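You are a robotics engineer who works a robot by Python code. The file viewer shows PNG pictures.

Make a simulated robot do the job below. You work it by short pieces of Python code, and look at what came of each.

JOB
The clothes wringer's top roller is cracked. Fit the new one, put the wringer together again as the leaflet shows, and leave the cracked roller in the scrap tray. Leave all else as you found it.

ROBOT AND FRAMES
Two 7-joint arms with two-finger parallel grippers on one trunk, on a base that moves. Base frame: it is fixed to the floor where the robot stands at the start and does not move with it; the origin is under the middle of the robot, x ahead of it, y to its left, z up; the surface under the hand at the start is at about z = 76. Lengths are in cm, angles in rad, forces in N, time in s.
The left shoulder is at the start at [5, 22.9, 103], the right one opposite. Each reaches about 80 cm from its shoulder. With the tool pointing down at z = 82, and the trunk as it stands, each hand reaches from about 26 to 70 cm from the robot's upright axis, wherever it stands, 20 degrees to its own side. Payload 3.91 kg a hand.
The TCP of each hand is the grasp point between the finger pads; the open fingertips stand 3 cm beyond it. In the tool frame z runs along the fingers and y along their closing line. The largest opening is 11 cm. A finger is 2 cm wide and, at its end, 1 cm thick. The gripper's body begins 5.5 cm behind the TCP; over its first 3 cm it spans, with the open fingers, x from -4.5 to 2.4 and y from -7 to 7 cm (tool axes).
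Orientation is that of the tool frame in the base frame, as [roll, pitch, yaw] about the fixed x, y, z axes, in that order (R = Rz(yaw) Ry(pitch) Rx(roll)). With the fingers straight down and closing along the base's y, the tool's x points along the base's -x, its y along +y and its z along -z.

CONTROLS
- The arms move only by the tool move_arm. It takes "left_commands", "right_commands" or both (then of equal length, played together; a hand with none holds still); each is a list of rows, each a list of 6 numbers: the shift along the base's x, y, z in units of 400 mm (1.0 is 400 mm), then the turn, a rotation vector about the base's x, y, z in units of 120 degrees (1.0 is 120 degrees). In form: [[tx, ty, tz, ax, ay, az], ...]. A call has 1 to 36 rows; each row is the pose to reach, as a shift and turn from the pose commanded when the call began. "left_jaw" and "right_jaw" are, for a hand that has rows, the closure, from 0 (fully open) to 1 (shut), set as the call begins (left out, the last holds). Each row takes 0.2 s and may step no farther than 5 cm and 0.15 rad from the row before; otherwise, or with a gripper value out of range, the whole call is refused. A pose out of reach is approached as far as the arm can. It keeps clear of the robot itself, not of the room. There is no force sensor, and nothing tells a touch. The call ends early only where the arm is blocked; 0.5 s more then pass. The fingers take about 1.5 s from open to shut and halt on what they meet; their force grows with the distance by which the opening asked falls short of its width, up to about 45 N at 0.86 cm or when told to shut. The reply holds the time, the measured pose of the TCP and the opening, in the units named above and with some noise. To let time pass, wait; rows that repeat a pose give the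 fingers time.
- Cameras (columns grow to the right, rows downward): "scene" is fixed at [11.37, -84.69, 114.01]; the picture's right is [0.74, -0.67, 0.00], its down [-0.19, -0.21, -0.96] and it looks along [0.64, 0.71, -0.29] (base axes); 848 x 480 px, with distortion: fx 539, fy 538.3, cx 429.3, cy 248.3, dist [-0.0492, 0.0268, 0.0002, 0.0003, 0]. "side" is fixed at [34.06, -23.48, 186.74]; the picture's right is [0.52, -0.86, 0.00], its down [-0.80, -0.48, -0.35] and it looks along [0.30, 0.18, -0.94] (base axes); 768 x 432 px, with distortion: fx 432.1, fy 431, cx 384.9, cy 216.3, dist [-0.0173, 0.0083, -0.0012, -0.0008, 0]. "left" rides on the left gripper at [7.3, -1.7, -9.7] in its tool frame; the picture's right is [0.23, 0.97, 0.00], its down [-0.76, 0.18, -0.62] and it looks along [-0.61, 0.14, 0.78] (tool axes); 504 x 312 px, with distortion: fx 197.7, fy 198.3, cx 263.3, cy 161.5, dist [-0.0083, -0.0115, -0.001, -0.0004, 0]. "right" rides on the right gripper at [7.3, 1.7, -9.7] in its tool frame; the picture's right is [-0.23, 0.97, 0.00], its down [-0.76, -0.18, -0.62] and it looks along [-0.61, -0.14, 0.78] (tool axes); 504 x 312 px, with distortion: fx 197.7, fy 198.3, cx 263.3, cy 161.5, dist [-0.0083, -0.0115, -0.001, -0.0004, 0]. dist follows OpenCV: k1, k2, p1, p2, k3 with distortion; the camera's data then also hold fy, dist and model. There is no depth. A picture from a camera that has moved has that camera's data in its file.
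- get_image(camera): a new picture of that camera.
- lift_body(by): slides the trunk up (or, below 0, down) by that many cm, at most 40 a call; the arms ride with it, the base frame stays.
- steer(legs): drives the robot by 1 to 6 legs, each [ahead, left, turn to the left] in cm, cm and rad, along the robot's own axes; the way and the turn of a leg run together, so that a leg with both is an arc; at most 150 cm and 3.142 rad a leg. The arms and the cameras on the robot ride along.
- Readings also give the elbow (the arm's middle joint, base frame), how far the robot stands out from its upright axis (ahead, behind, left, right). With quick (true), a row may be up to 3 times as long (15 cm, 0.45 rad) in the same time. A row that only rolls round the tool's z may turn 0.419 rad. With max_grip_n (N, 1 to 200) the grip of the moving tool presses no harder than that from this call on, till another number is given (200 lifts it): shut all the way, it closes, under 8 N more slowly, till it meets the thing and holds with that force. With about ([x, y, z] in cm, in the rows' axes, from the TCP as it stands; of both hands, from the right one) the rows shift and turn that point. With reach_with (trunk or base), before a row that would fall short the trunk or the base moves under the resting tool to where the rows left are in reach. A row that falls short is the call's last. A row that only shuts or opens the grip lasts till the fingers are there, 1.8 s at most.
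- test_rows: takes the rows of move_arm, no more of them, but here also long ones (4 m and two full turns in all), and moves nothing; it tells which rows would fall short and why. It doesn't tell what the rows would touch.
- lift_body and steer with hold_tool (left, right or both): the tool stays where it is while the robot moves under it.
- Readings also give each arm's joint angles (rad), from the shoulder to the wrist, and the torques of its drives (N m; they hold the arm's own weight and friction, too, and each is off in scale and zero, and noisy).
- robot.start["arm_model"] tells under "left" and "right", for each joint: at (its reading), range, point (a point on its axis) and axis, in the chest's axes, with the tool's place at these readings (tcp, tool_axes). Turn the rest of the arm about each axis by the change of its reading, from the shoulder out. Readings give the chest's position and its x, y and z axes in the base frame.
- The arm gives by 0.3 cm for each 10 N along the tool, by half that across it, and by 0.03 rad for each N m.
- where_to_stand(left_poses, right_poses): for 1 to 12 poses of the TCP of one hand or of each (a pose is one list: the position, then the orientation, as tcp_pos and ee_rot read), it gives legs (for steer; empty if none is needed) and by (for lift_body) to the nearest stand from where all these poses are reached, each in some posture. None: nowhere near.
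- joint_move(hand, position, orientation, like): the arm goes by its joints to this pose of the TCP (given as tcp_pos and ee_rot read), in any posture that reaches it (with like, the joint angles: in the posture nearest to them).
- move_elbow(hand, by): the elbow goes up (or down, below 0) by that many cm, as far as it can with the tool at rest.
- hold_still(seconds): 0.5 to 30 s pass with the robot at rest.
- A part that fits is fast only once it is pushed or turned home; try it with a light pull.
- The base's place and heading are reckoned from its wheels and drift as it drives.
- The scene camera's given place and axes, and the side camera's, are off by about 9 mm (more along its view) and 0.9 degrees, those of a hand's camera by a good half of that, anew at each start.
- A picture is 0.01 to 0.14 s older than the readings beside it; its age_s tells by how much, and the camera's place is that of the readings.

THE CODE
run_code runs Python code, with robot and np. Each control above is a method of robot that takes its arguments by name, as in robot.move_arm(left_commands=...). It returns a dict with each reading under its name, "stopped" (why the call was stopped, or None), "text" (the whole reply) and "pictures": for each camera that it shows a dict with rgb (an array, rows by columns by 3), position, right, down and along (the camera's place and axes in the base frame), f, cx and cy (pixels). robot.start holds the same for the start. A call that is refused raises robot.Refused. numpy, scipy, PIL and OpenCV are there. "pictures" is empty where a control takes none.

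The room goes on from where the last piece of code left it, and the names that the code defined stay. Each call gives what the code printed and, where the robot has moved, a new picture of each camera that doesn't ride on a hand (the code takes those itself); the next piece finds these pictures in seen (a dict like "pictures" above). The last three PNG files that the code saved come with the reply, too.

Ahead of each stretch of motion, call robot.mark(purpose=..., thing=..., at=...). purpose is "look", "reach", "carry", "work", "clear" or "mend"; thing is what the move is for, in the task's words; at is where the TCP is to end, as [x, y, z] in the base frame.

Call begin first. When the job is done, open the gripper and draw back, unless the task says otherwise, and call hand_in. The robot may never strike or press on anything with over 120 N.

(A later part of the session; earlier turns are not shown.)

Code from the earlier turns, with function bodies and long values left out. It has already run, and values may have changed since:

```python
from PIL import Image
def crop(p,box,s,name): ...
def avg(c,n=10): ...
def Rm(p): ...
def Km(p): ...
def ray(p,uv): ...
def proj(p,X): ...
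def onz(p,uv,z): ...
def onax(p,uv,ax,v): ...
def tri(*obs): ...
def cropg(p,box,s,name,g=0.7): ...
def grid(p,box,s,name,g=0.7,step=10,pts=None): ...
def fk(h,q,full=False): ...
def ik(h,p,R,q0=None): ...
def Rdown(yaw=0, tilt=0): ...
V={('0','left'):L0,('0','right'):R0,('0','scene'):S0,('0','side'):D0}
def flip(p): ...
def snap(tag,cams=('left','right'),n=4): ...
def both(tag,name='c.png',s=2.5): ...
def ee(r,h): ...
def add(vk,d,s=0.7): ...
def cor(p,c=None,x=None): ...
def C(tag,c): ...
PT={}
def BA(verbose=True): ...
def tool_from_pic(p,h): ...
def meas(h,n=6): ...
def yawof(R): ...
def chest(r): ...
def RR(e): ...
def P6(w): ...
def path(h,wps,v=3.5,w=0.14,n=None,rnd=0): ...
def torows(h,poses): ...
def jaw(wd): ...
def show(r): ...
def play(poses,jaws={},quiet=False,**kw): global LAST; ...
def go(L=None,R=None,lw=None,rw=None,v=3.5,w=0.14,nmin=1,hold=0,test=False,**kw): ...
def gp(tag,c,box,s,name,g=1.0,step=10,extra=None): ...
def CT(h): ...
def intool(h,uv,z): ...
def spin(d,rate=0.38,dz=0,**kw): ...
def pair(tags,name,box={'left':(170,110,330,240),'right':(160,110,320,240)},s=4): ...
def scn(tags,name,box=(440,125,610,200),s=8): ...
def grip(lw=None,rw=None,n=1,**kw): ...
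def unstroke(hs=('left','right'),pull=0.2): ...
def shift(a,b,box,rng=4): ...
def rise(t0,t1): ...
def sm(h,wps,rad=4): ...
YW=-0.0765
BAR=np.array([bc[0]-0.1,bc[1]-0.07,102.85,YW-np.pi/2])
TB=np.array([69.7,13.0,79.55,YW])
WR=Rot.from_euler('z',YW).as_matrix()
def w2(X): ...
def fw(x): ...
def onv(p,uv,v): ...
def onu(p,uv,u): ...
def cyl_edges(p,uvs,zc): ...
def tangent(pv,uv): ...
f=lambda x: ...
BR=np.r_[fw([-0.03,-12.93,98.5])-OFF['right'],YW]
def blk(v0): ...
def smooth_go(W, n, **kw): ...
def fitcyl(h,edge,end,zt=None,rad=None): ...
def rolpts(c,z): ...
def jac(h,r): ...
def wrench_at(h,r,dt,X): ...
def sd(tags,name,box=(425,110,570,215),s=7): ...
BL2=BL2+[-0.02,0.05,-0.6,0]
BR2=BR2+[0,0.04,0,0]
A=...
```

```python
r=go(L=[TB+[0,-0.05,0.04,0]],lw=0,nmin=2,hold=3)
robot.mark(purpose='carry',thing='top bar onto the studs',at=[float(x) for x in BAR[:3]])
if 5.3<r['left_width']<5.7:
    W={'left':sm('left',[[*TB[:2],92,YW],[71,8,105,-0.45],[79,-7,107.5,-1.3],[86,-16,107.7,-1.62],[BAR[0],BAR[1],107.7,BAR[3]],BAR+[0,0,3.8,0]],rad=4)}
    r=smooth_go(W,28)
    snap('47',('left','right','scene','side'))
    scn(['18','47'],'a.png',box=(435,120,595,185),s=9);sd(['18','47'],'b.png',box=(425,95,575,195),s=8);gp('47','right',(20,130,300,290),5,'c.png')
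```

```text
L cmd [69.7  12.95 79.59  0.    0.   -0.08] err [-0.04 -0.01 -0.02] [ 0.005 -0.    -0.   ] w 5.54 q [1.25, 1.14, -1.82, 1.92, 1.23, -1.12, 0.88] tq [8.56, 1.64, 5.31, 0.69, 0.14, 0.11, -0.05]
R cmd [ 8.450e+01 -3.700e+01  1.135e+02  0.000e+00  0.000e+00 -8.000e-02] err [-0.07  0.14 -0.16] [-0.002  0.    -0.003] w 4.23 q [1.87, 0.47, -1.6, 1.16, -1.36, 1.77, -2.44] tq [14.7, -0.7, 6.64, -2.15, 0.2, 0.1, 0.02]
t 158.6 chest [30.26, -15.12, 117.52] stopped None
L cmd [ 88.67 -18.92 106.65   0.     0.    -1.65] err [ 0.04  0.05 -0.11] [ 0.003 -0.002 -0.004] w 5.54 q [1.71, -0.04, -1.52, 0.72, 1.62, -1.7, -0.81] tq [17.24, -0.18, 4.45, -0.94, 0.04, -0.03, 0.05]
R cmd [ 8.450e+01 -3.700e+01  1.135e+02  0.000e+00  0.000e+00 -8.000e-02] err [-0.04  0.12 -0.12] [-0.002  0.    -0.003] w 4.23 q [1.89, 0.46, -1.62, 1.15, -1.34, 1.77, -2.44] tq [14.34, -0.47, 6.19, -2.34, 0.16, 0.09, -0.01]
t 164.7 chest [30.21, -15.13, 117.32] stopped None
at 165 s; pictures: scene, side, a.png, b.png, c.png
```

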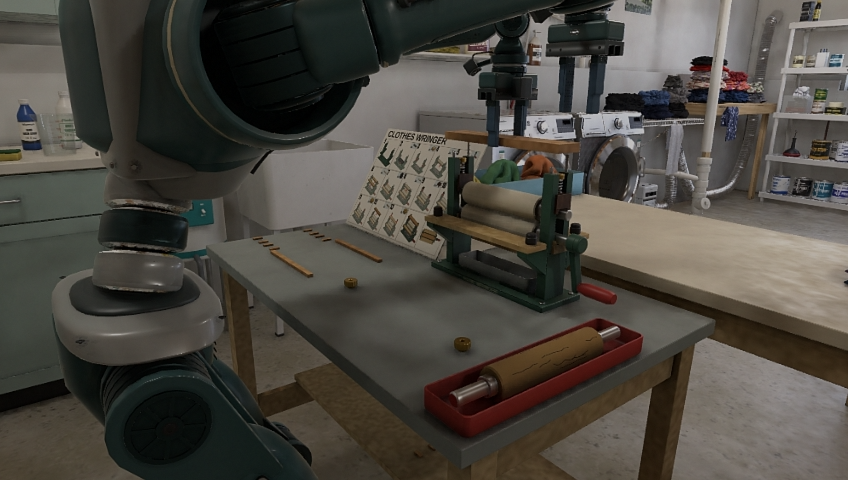

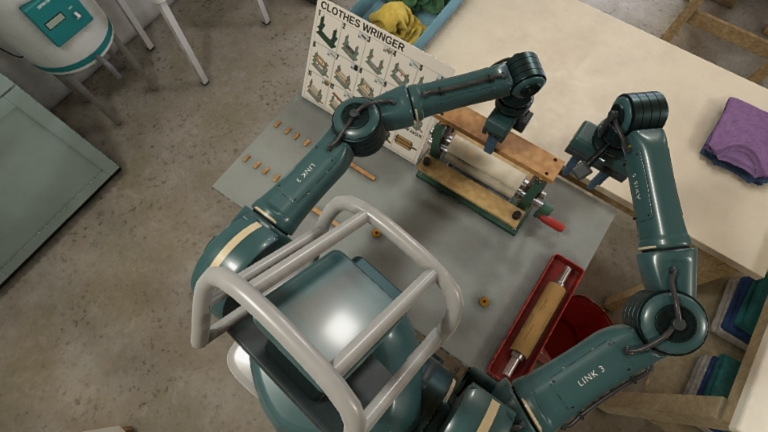

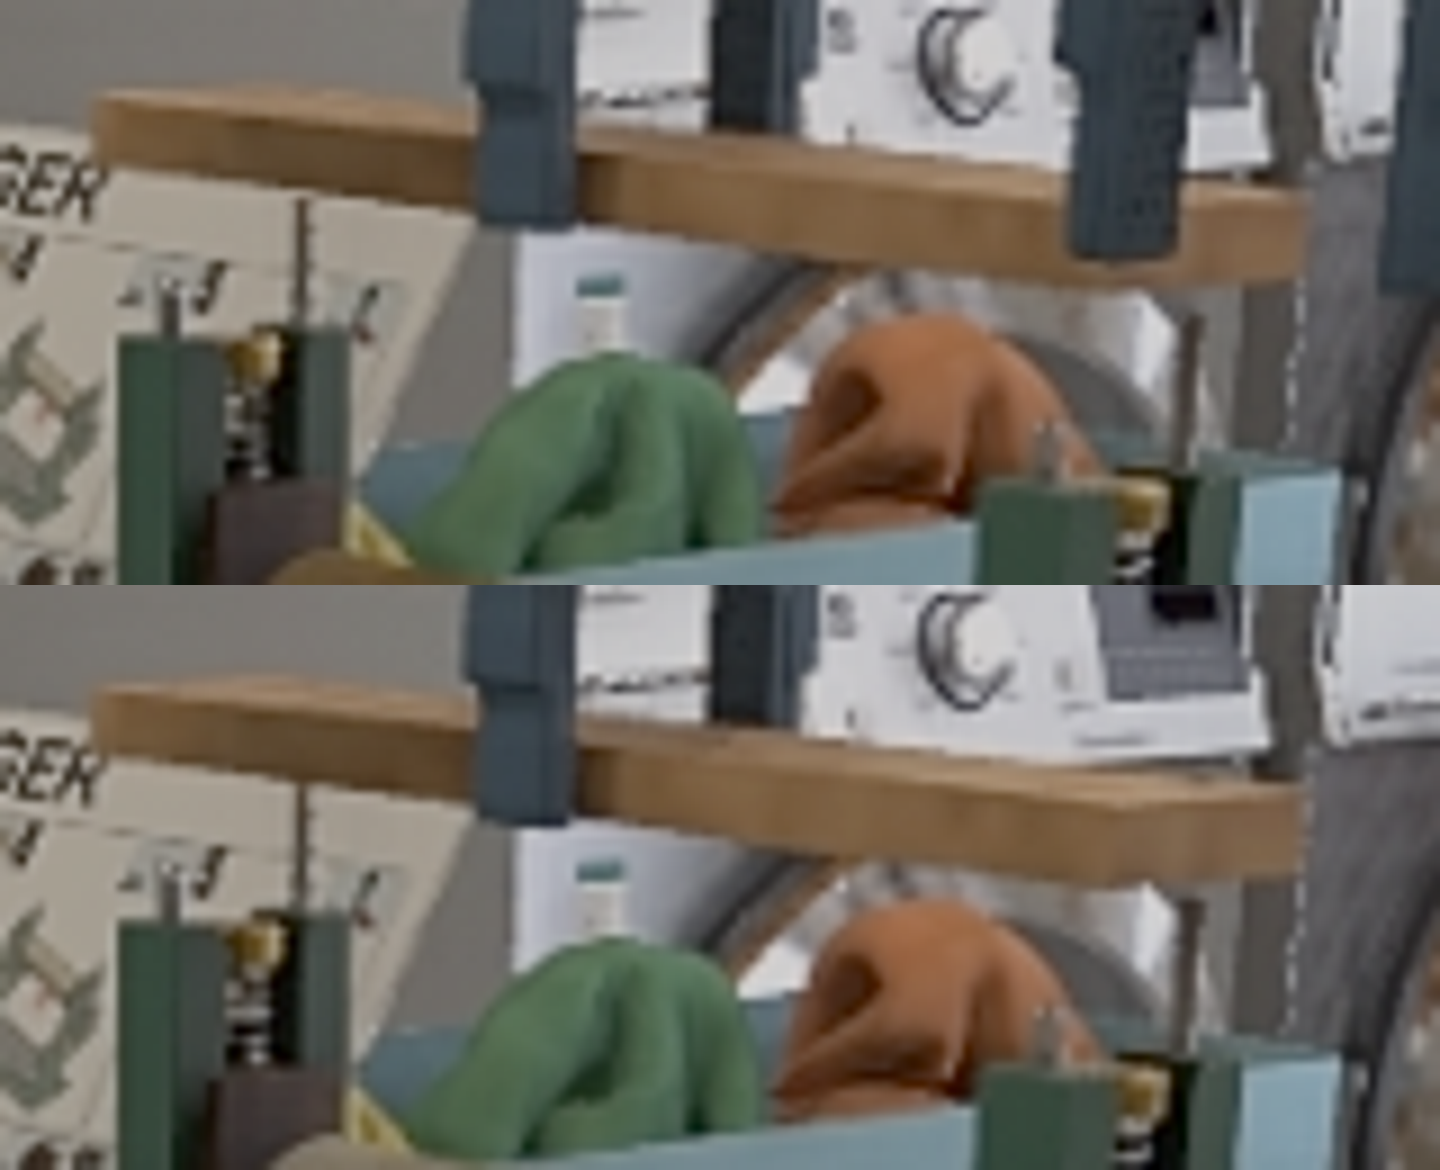

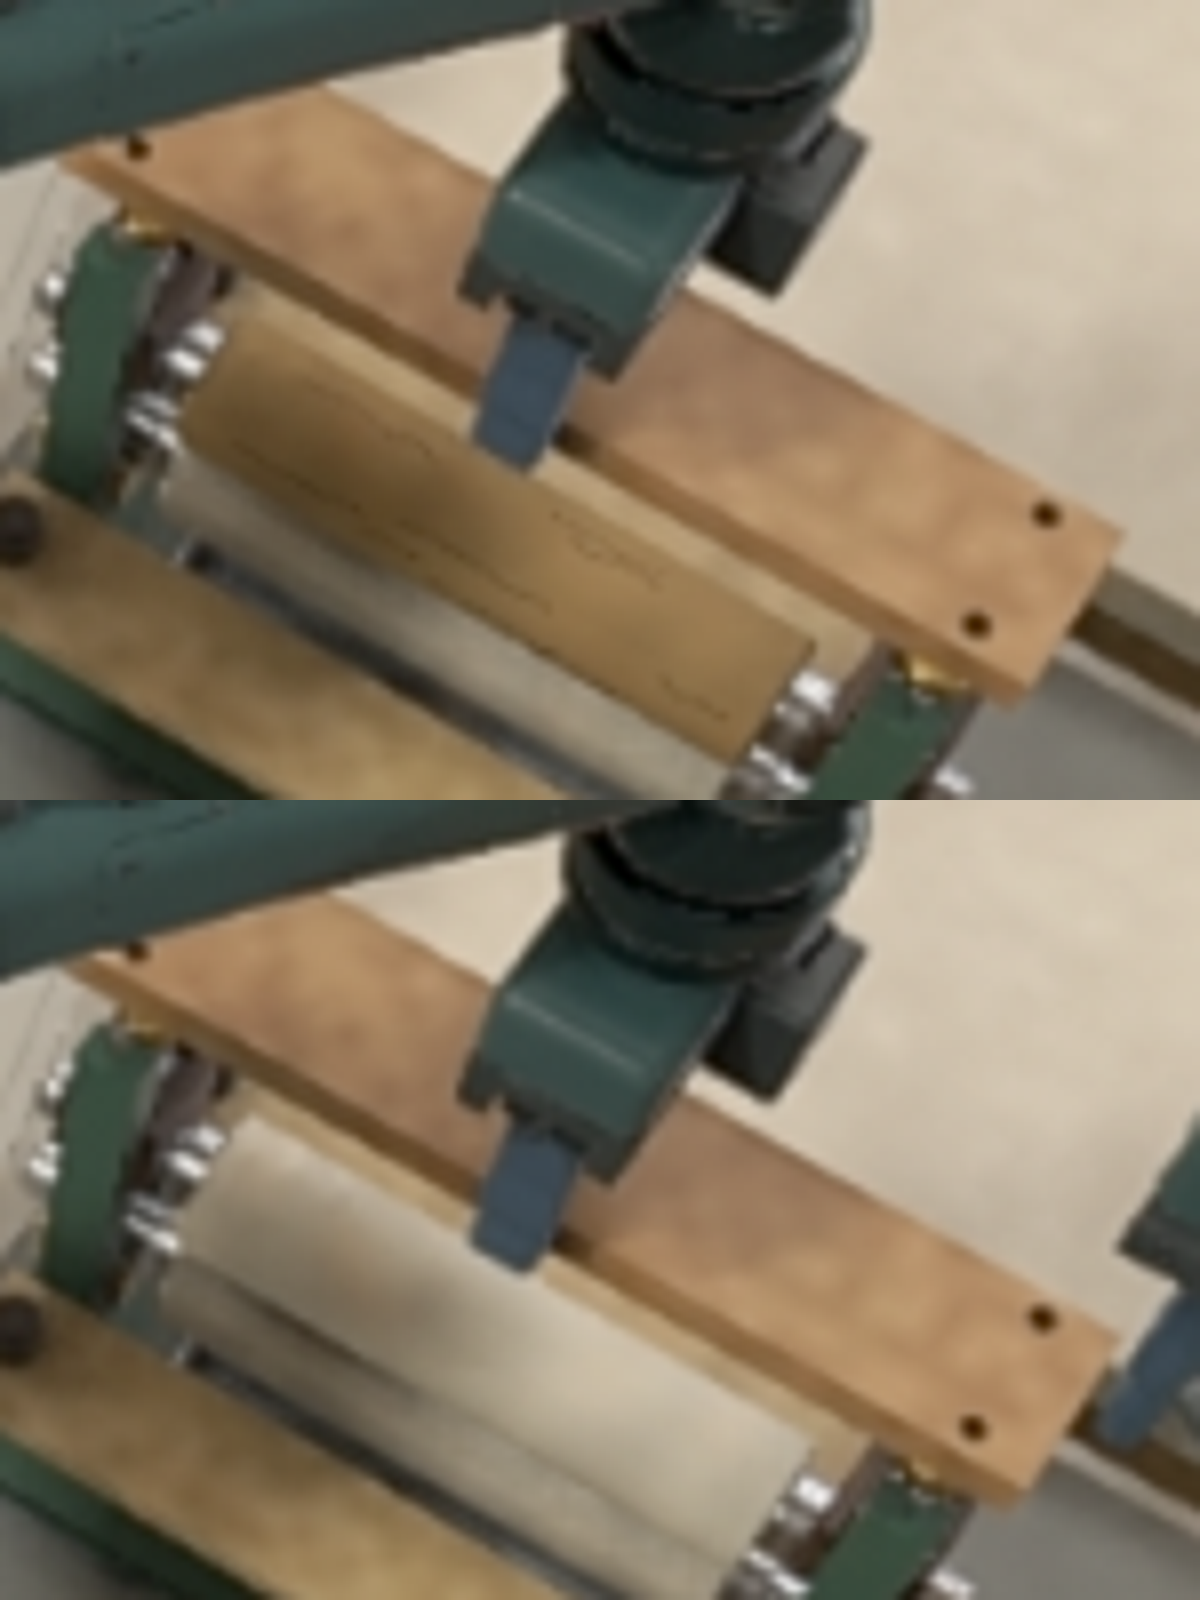

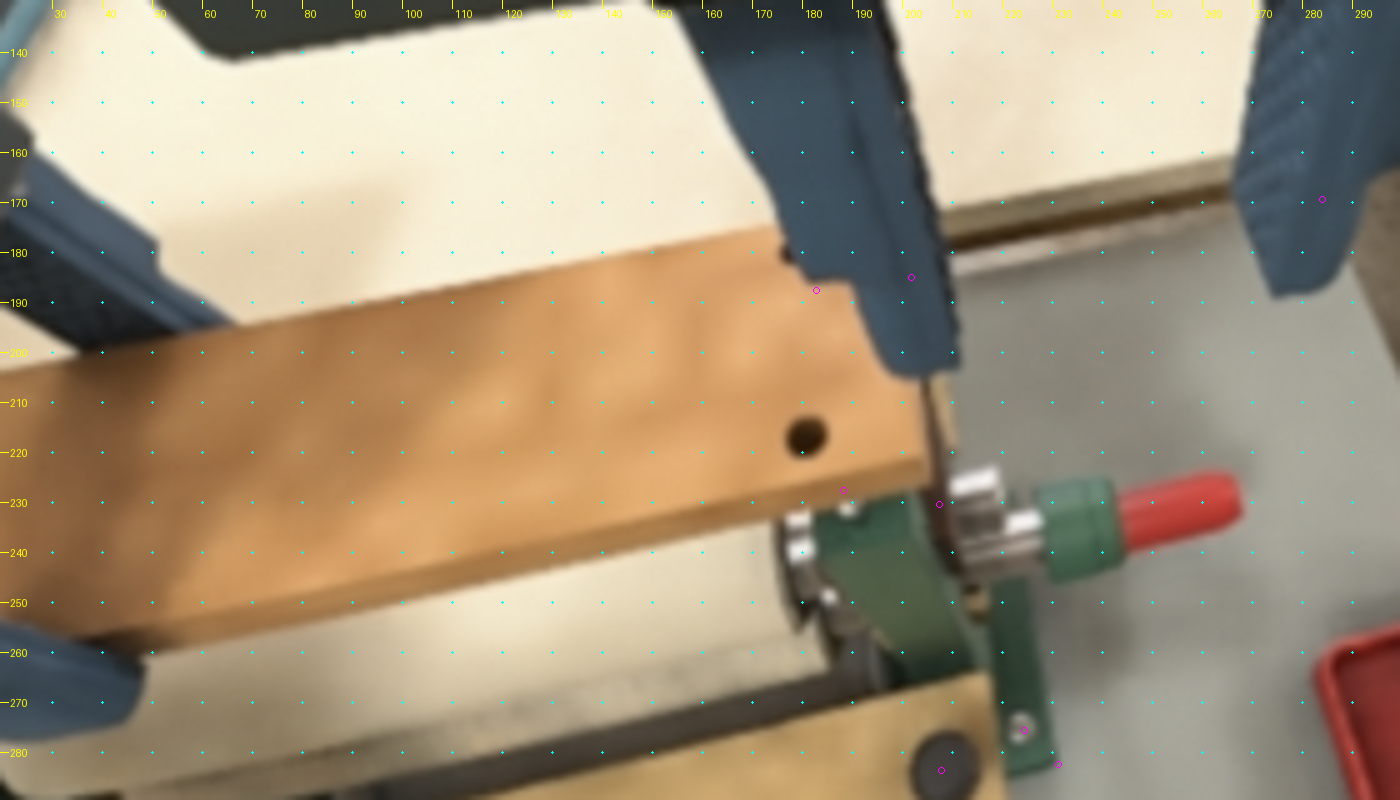

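```python
def darkc(p,uv,r=5):
    g=p['rgb'].astype(float).mean(2);u,v=int(round(uv[0])),int(round(uv[1]));a=g[v-r:v+r+1,u-r:u+r+1];bg=np.median(np.r_[a[0],a[-1],a[:,0],a[:,-1]])
    w=np.clip(bg-a-0.25*(bg-a.min()),0,None);yy,xx=np.mgrid[v-r:v+r+1,u-r:u+r+1];return np.array([(w*xx).sum(),(w*yy).sum()])/w.sum()
p=C('47','right');hR=darkc(p,(181,217),6);print(hR)
print('right cam: hole',w2(onz(p,hR,105.3)),'dowel',w2(onz(p,(189.8,229.2),101.2)),'stud',w2(onz(p,(183.4,187.8),103.0)))
for t,z in(('18',105.45),('47',105.3)):
    d=C(t,'side');a=darkc(d,(546.5,173),3);b=darkc(d,(555,159),3);c=darkc(d,(441.5,113.3),2)
    print(t,a.round(2),b.round(2),c.round(2),w2(onz(d,a,z)),w2(onz(d,b,z)),w2(onz(d,c,z)))
d=C('0','side');a=darkc(d,(540.5,180),3);c=darkc(d,(439.8,122),2);print('0',w2(onz(d,a,101.65)),w2(onz(d,c,101.65)))
print('dz',shift(V['18','scene'],V['47','scene'],(443,128,480,142),2),shift(V['18','scene'],V['47','scene'],(568,138,582,154),2))
```

```text
[180.75626003 217.0894061 ]
right cam: hole [ -2.26 -13.01 105.3 ] dowel [ -2.05 -13.02 101.2 ] stud [  2.   -12.96 103.  ]
18 [546.23 173.05] [555.26 158.93] [441.42 112.57] [ -2.27 -12.97 105.45] [  1.81 -13.03 105.45] [ -2.01  13.01 105.45]
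47 [545.98 173.16] [554.8  159.38] [441.37 112.29] [ -2.23 -12.95 105.3 ] [  1.76 -13.01 105.3 ] [ -1.86  13.1  105.3 ]
0 [ -2.11 -12.95 101.65] [ -1.92  12.99 101.65]
dz [-0.28142969  0.53809338] [-0.20455183  0.38582053]
at 165 s; pictures: none, as the robot has not moved
```

```python
BAR2=BAR+np.r_[WR@np.array([0.07,0,0]),0.007]
r=go(L=[BAR2+[0,0,3.25,0]],v=0.4)
snap('48',('left','right','scene','side'))
p=C('48','right');hR=darkc(p,(182,218),6);z=104.75
print('right cam: hole',w2(onz(p,hR,z)),'dowel',w2(onz(p,(189.8,229.2),101.2)))
d=C('48','side');a=darkc(d,(545.5,174),3);b=darkc(d,(554.3,160),3);c=darkc(d,(441.3,114),2)
print(w2(onz(d,a,z)),w2(onz(d,b,z)),w2(onz(d,c,z)),shift(V['47','scene'],V['48','scene'],(443,128,480,142),4))
sd(['48'],'b.png',box=(425,95,575,195),s=8)
```

```text
L cmd [ 88.73 -18.93 106.1    0.     0.    -1.64] err [-0.05  0.11  0.05] [-0.    -0.002  0.003] w 5.54 q [1.7, -0.04, -1.52, 0.71, 1.62, -1.7, -0.8] tq [16.4, -0.17, 4.39, -0.9, 0.03, 0.11, -0.04]
R cmd [ 8.450e+01 -3.700e+01  1.135e+02  0.000e+00  0.000e+00 -8.000e-02] err [-0.05  0.12 -0.12] [-0.002  0.    -0.003] w 4.23 q [1.89, 0.46, -1.62, 1.15, -1.34, 1.77, -2.44] tq [14.36, -0.42, 6.63, -1.9, 0.16, 0.05, 0.0]
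t 165.6 chest [30.21, -15.12, 117.32] stopped None
right cam: hole [ -1.94 -13.02 104.75] dowel [ -2.04 -13.02 101.2 ]
[ -2.01 -12.99 104.75] [  2.12 -13.   104.75] [ -1.87  13.19 104.75] [0.94081022 2.43849624]
at 166 s; pictures: scene, side, b.png
```

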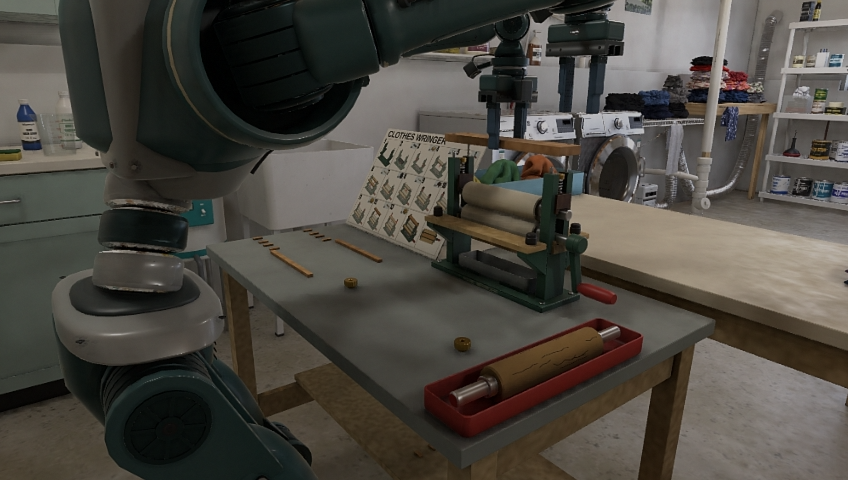

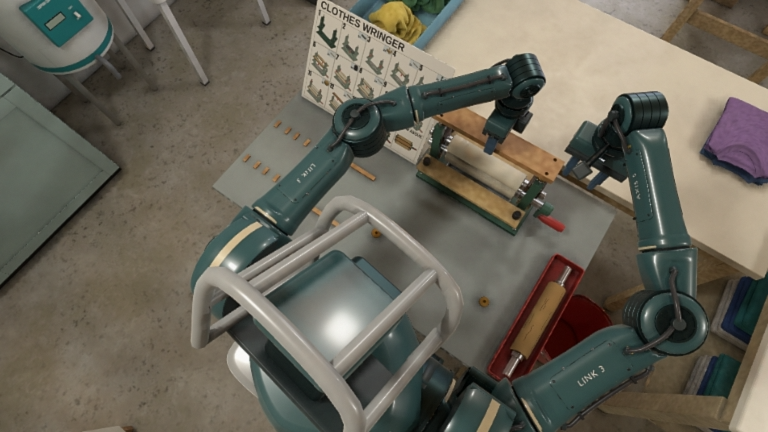

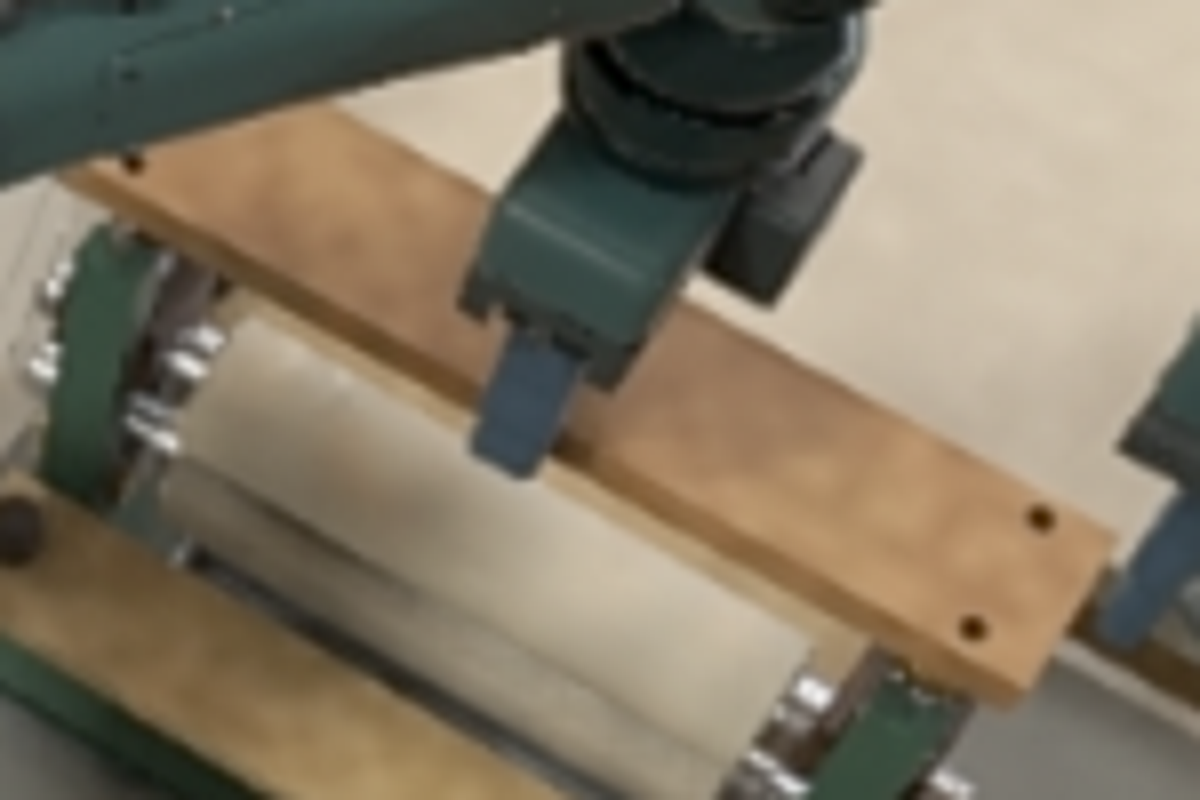

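```python
print(w2(onz(d,(441.0,114.75),104.75)),w2(onz(C('18','side'),(441.6,113.0),105.45)),w2(onz(C('0','side'),(439.8,122),101.65)))
BAR2=BAR2+np.r_[WR@np.array([-0.02,0,0]),-0.002]
r=go(L=[BAR2+[0,0,2.5,0]],v=0.25)
snap('49',('left','right','scene','side'))
p=C('49','right');hR=darkc(p,(183,220),6);print('right cam: hole',w2(onz(p,hR,104.0)))
print(shift(V['48','scene'],V['49','scene'],(443,128,480,144),5)*.215,shift(V['48','scene'],V['49','scene'],(568,140,582,158),5)*.172)
scn(['48','49'],'a.png',box=(435,120,595,185),s=9)
```

```text
[ -2.1   12.97 104.75] [ -2.09  12.92 105.45] [ -1.95  12.97 101.65]
L cmd [ 88.72 -18.93 105.35   0.     0.    -1.64] err [0.   0.11 0.04] [ 0.016 -0.007 -0.001] w 5.54 q [1.69, -0.04, -1.53, 0.72, 1.61, -1.69, -0.8] tq [14.49, 1.38, 4.02, -0.79, 0.28, 0.2, 0.07]
R cmd [ 8.450e+01 -3.700e+01  1.135e+02  0.000e+00  0.000e+00 -8.000e-02] err [-0.08  0.1  -0.11] [-0.002  0.    -0.003] w 4.23 q [1.89, 0.46, -1.62, 1.15, -1.34, 1.77, -2.44] tq [14.35, -0.76, 6.73, -2.05, 0.18, 0.09, 0.03]
t 166.9 chest [30.18, -15.15, 117.32] stopped None
right cam: hole [ -2.16 -13.24 104.  ]
[-0.08492381  0.32838304] [-0.13474085  1.08795653]
at 167 s; pictures: scene, side, a.png
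```

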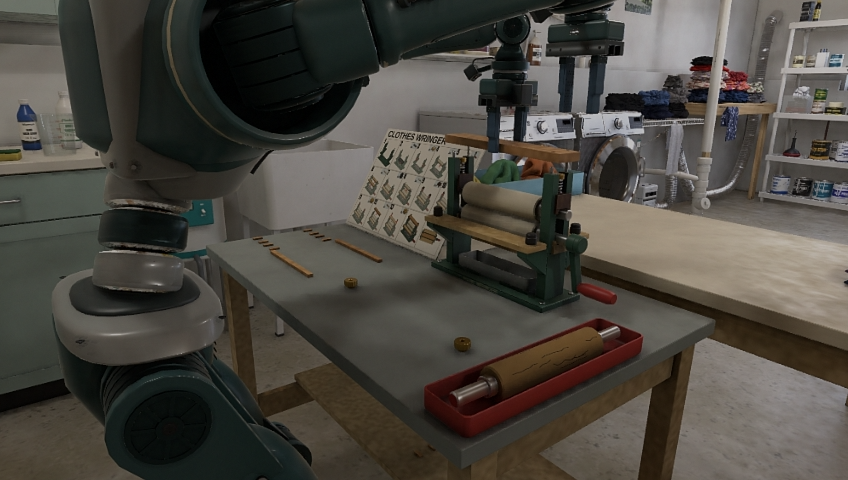

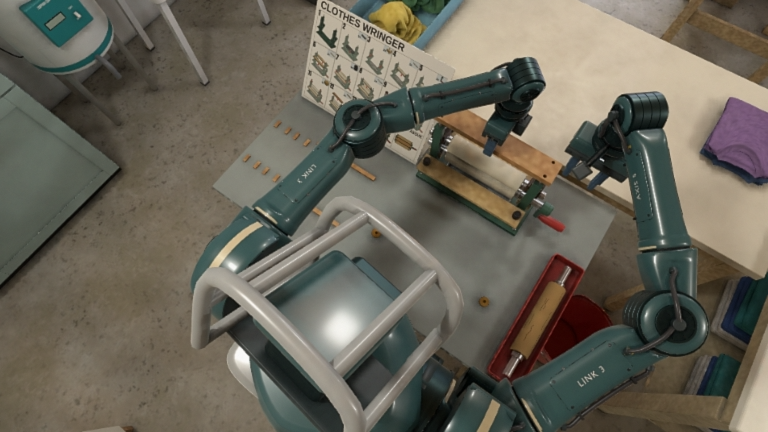

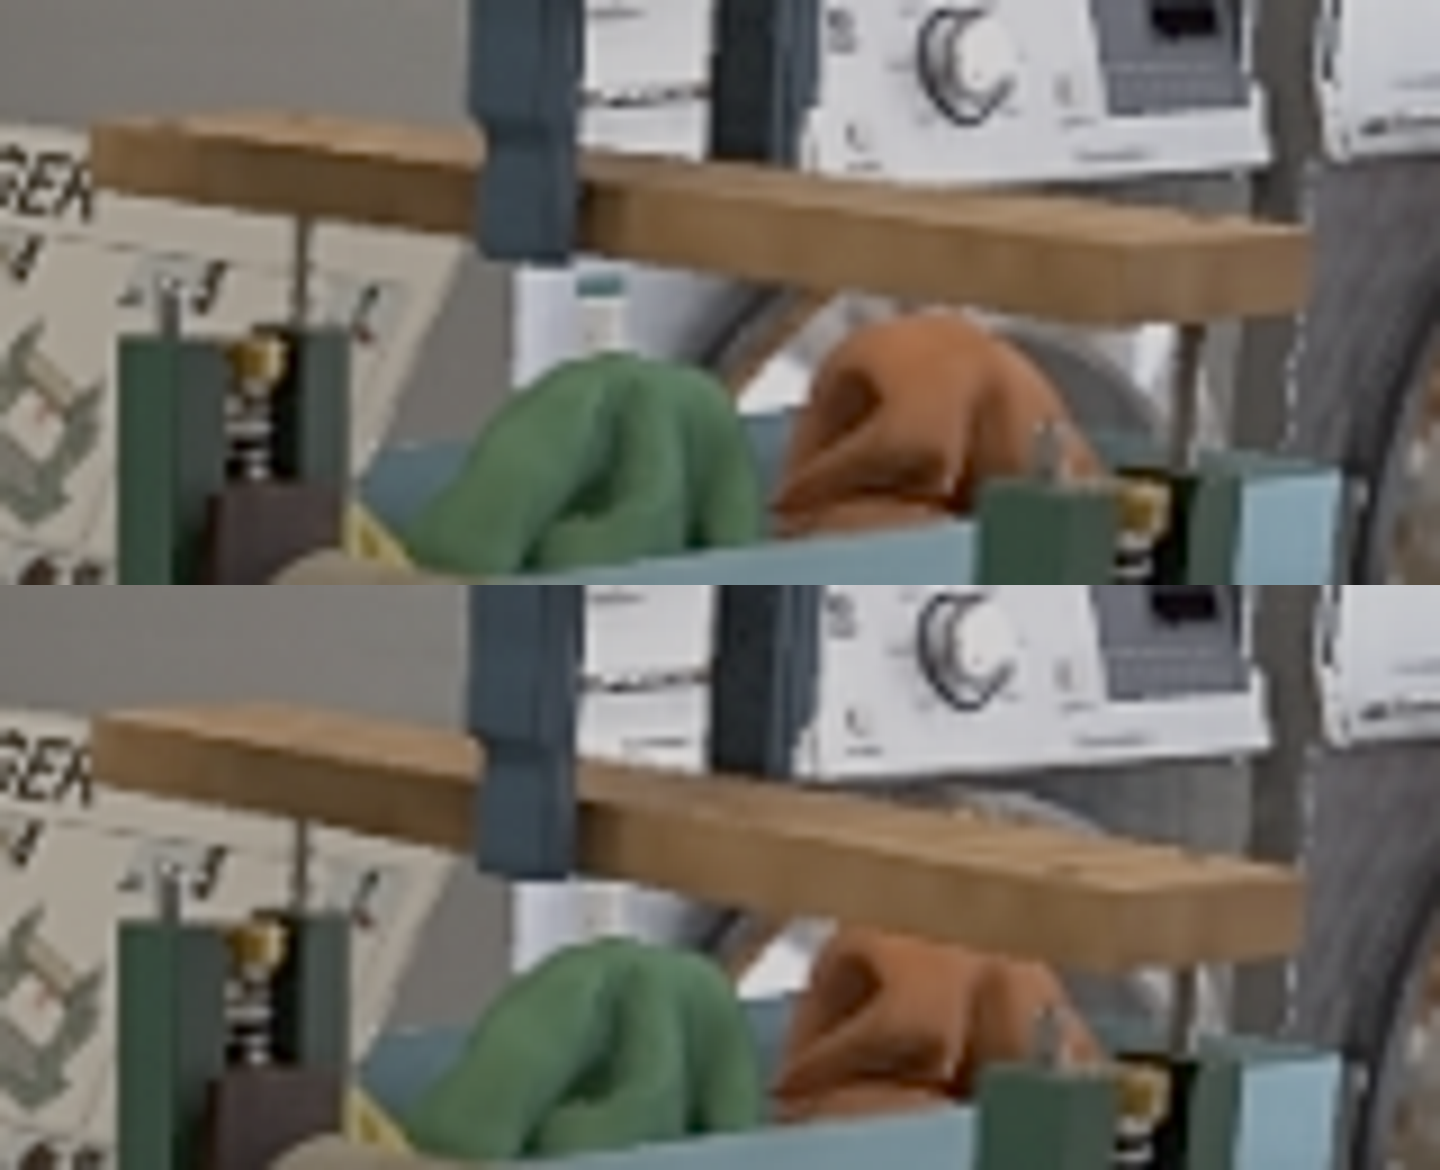

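```python
def sd2(tags,name,box,s):
    ims=[]
    for t in tags:
        grid(C(t,'side'),box,s,'/tmp/t.png',g=0.9,step=5,pts=None);ims.append(np.array(Image.open('/tmp/t.png')))
    Image.fromarray(np.hstack(ims)).save(name)
sd2(['0','18','48','49'],'a.png',(428,104,456,132),16)
d=C('49','side')
for z in(101.65,105.45,104.75,104.6): print(z,proj(d,[fw([-1.95,12.97,z])]).round(2),proj(d,[w for w in[PT['barFL_top']*[1,1,0]+[0,0,z]]]).round(2))
def sc2(tags,name,box,s):
    ims=[]
    for t in tags:
        grid(C(t,'scene'),box,s,'/tmp/t.png',g=0.7,step=5,pts=None);ims.append(np.array(Image.open('/tmp/t.png')))
    Image.fromarray(np.hstack(ims)).save(name)
sc2(['13','18','48','49'],'b.png',(440,125,475,162),13)
s=C('49','scene')
for z in(101.65,105.45,104.75,104.6): print(z,proj(s,[PT['barFL_top']*[1,1,0]+[0,0,z]]).round(2))
```

```text
101.65 [[439.81 122.02]] [[430.71 120.58]]
105.45 [[441.72 112.46]] [[432.29 110.99]]
104.75 [[441.36 114.27]] [[431.99 112.81]]
104.6 [[441.28 114.66]] [[431.93 113.2 ]]
101.65 [[444.5  148.68]]
105.45 [[444.8 130.1]]
104.75 [[444.74 133.55]]
104.6 [[444.73 134.28]]
at 167 s; pictures: a.png, t.png, b.png
```

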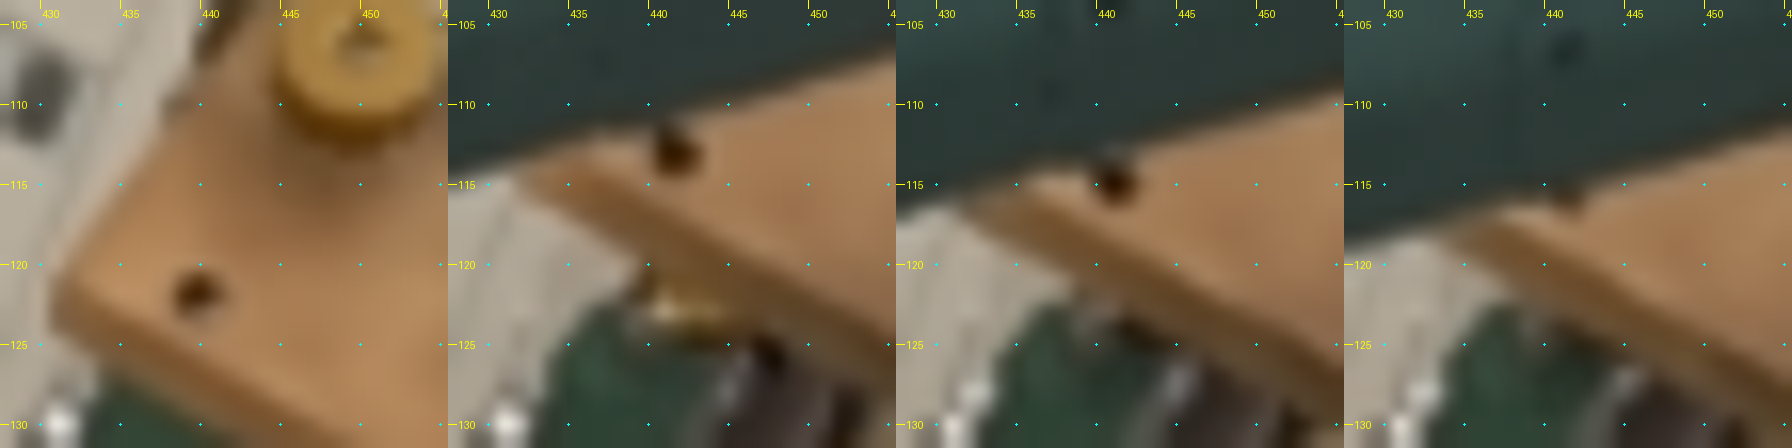

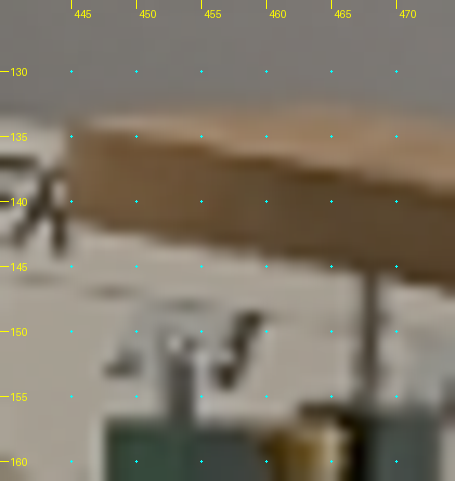

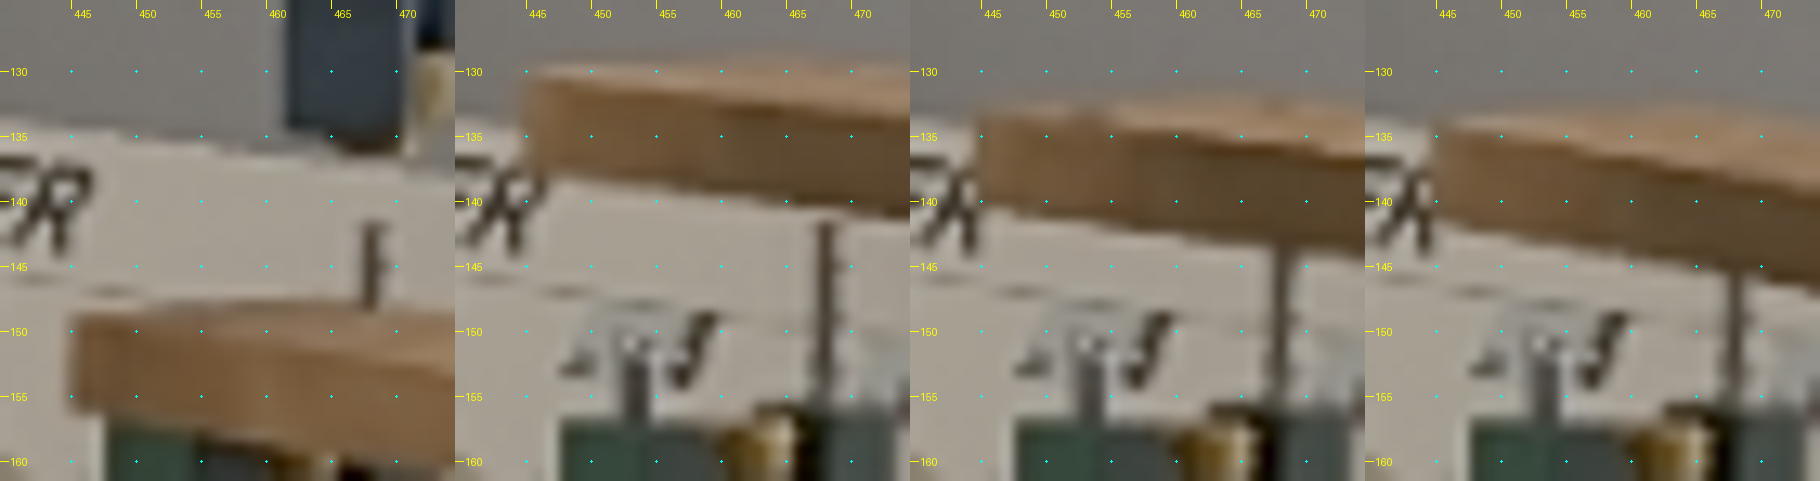

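```python
robot.mark(purpose='mend',thing='top bar: left hole onto its stud',at=[float(x) for x in BAR[:3]])
B3=BAR2+np.r_[WR@np.array([0.08,0,0]),-0.007]
r=play({'left':np.array([P6(BAR2+[0,0,2.8,0]),P6((BAR2+B3)/2+[0,0,3.0,0]),P6(B3+[0,0,3.0,0]),P6(B3+[0,0,2.8,0]),P6(B3+[0,0,2.55,0]),P6(B3+[0,0,2.3,0])])})
snap('50',('left','right','scene','side'))
print(shift(V['48','scene'],V['50','scene'],(443,128,480,144),6)*.215,shift(V['48','scene'],V['50','scene'],(568,140,582,158),7)*.172)
scn(['48','50'],'a.png',box=(435,120,595,185),s=9)
```

```text
L cmd [ 88.79 -18.93 105.15   0.     0.    -1.65] err [0.2  0.03 0.07] [-0.003 -0.003  0.002] w 5.54 q [1.68, -0.03, -1.52, 0.73, 1.61, -1.68, -0.81] tq [16.77, -0.39, 4.53, -0.66, 0.03, 0.06, -0.06]
R cmd [ 8.450e+01 -3.700e+01  1.135e+02  0.000e+00  0.000e+00 -8.000e-02] err [-0.04  0.12 -0.12] [-0.002  0.    -0.003] w 4.23 q [1.89, 0.46, -1.62, 1.15, -1.34, 1.77, -2.44] tq [14.31, -0.77, 6.69, -1.99, 0.18, 0.08, -0.1]
t 168.5 chest [30.22, -15.12, 117.32] stopped None
[0.34192754 0.88996252] [-0.14388685  1.18421034]
at 169 s; pictures: scene, side, a.png
```

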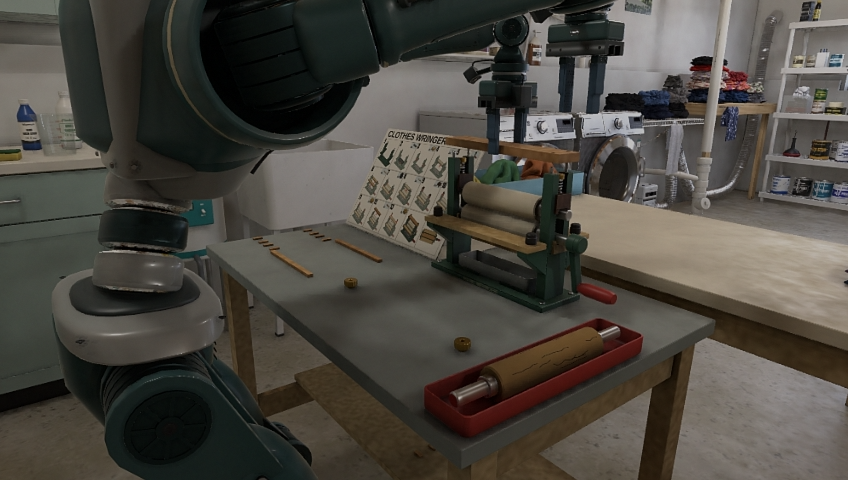

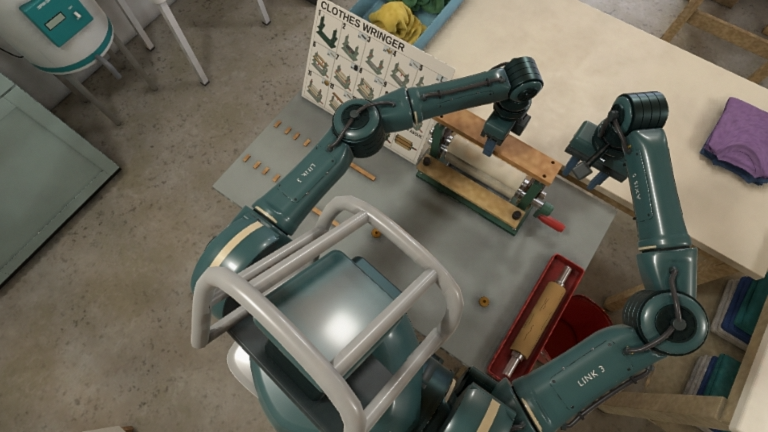

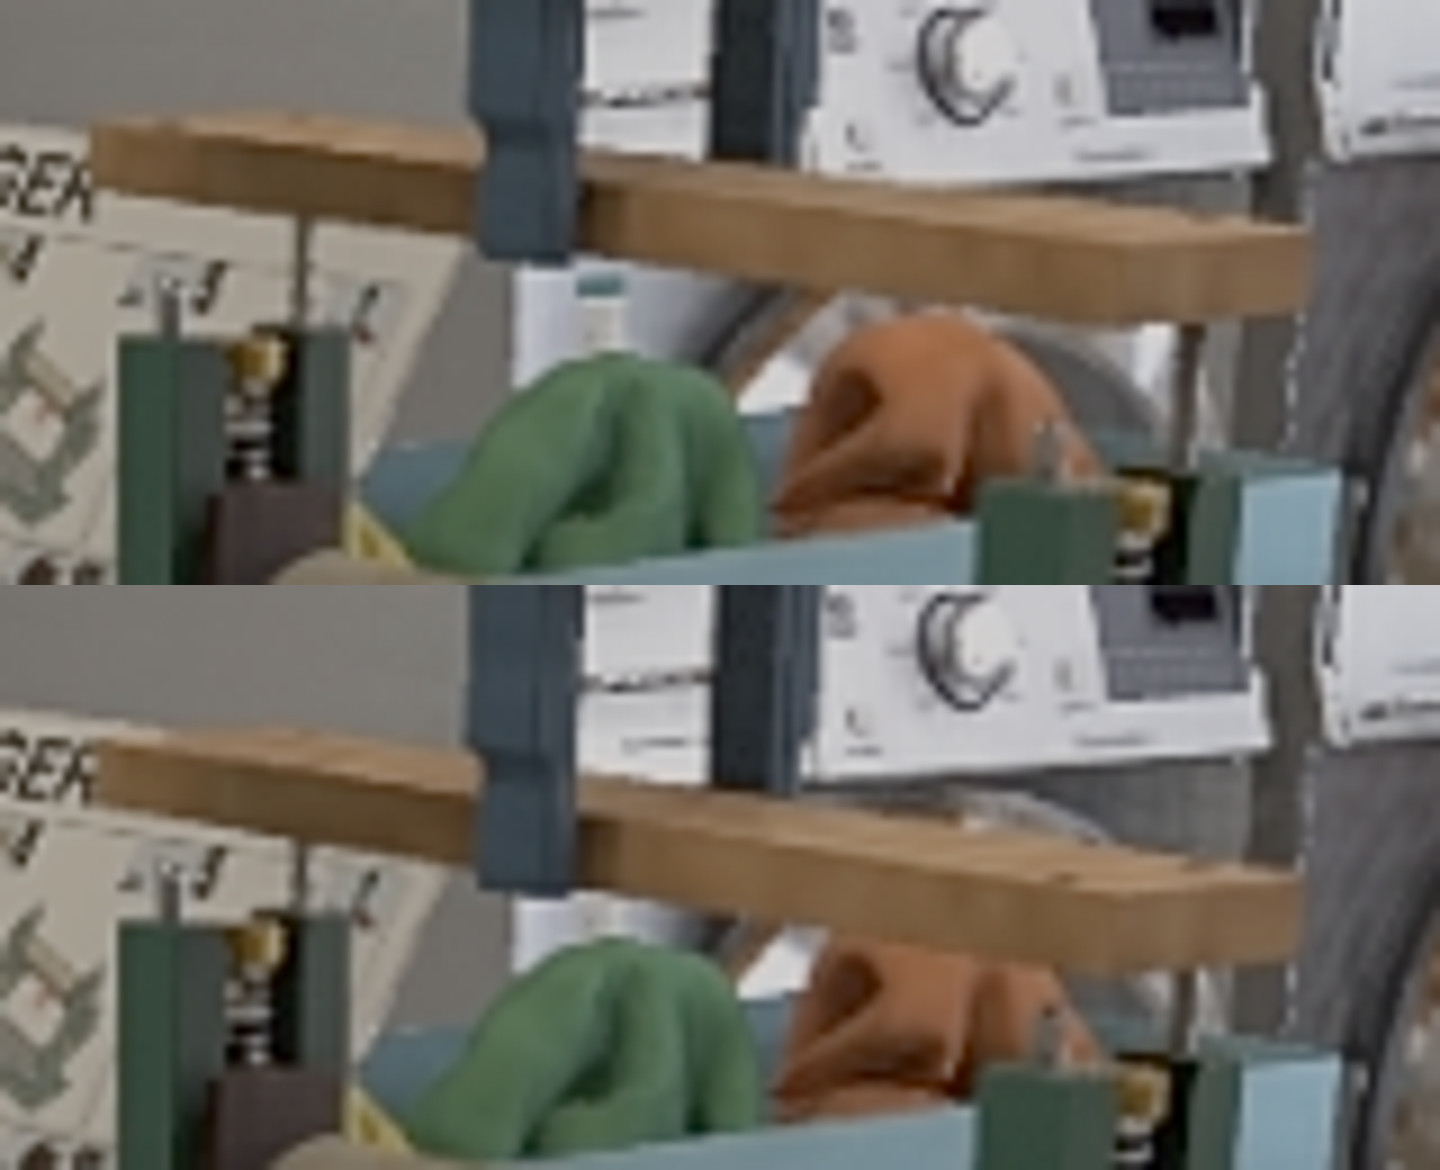

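```python
robot.mark(purpose='carry',thing='top bar onto the posts',at=[float(x) for x in BAR[:3]])
r=go(L=[B3+[0,0,0.65,0]],v=0.4)
ok=r['left_joint torques'][0]>15.4
if ok: r=go(L=[B3+[0,0,-0.1,0]],v=0.3)
snap('51',('left','right','scene','side'))
scn(['17','51'],'a.png',box=(435,130,595,195),s=9);gp('51','right',(100,150,260,290),7,'c.png')
```

```text
L cmd [ 88.79 -18.93 103.5    0.     0.    -1.65] err [-0.07  0.08  0.07] [-0.003 -0.003  0.001] w 5.54 q [1.67, -0.02, -1.59, 0.76, 1.66, -1.62, -0.8] tq [16.6, 0.35, 4.4, -0.86, -0.07, 0.2, 0.03]
R cmd [ 8.450e+01 -3.700e+01  1.135e+02  0.000e+00  0.000e+00 -8.000e-02] err [-0.05  0.1  -0.11] [-0.002  0.    -0.003] w 4.23 q [1.89, 0.46, -1.63, 1.15, -1.34, 1.76, -2.44] tq [14.64, -1.33, 6.98, -1.87, 0.12, 0.1, 0.02]
t 170.2 chest [30.12, -15.08, 117.37] stopped None
L cmd [ 88.79 -18.93 102.75   0.     0.    -1.65] err [0.03 0.12 0.1 ] [-0.014 -0.    -0.   ] w 5.54 q [1.66, -0.01, -1.59, 0.75, 1.65, -1.61, -0.8] tq [15.1, -0.53, 3.31, -0.4, -0.16, 0.04, 0.03]
R cmd [ 8.450e+01 -3.700e+01  1.135e+02  0.000e+00  0.000e+00 -8.000e-02] err [-0.08  0.14 -0.1 ] [-0.002  0.    -0.003] w 4.23 q [1.89, 0.46, -1.63, 1.15, -1.34, 1.76, -2.44] tq [14.37, -0.51, 6.8, -1.98, 0.16, 0.08, -0.01]
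t 171.2 chest [30.09, -15.06, 117.38] stopped None
at 171 s; pictures: scene, side, a.png, c.png
```

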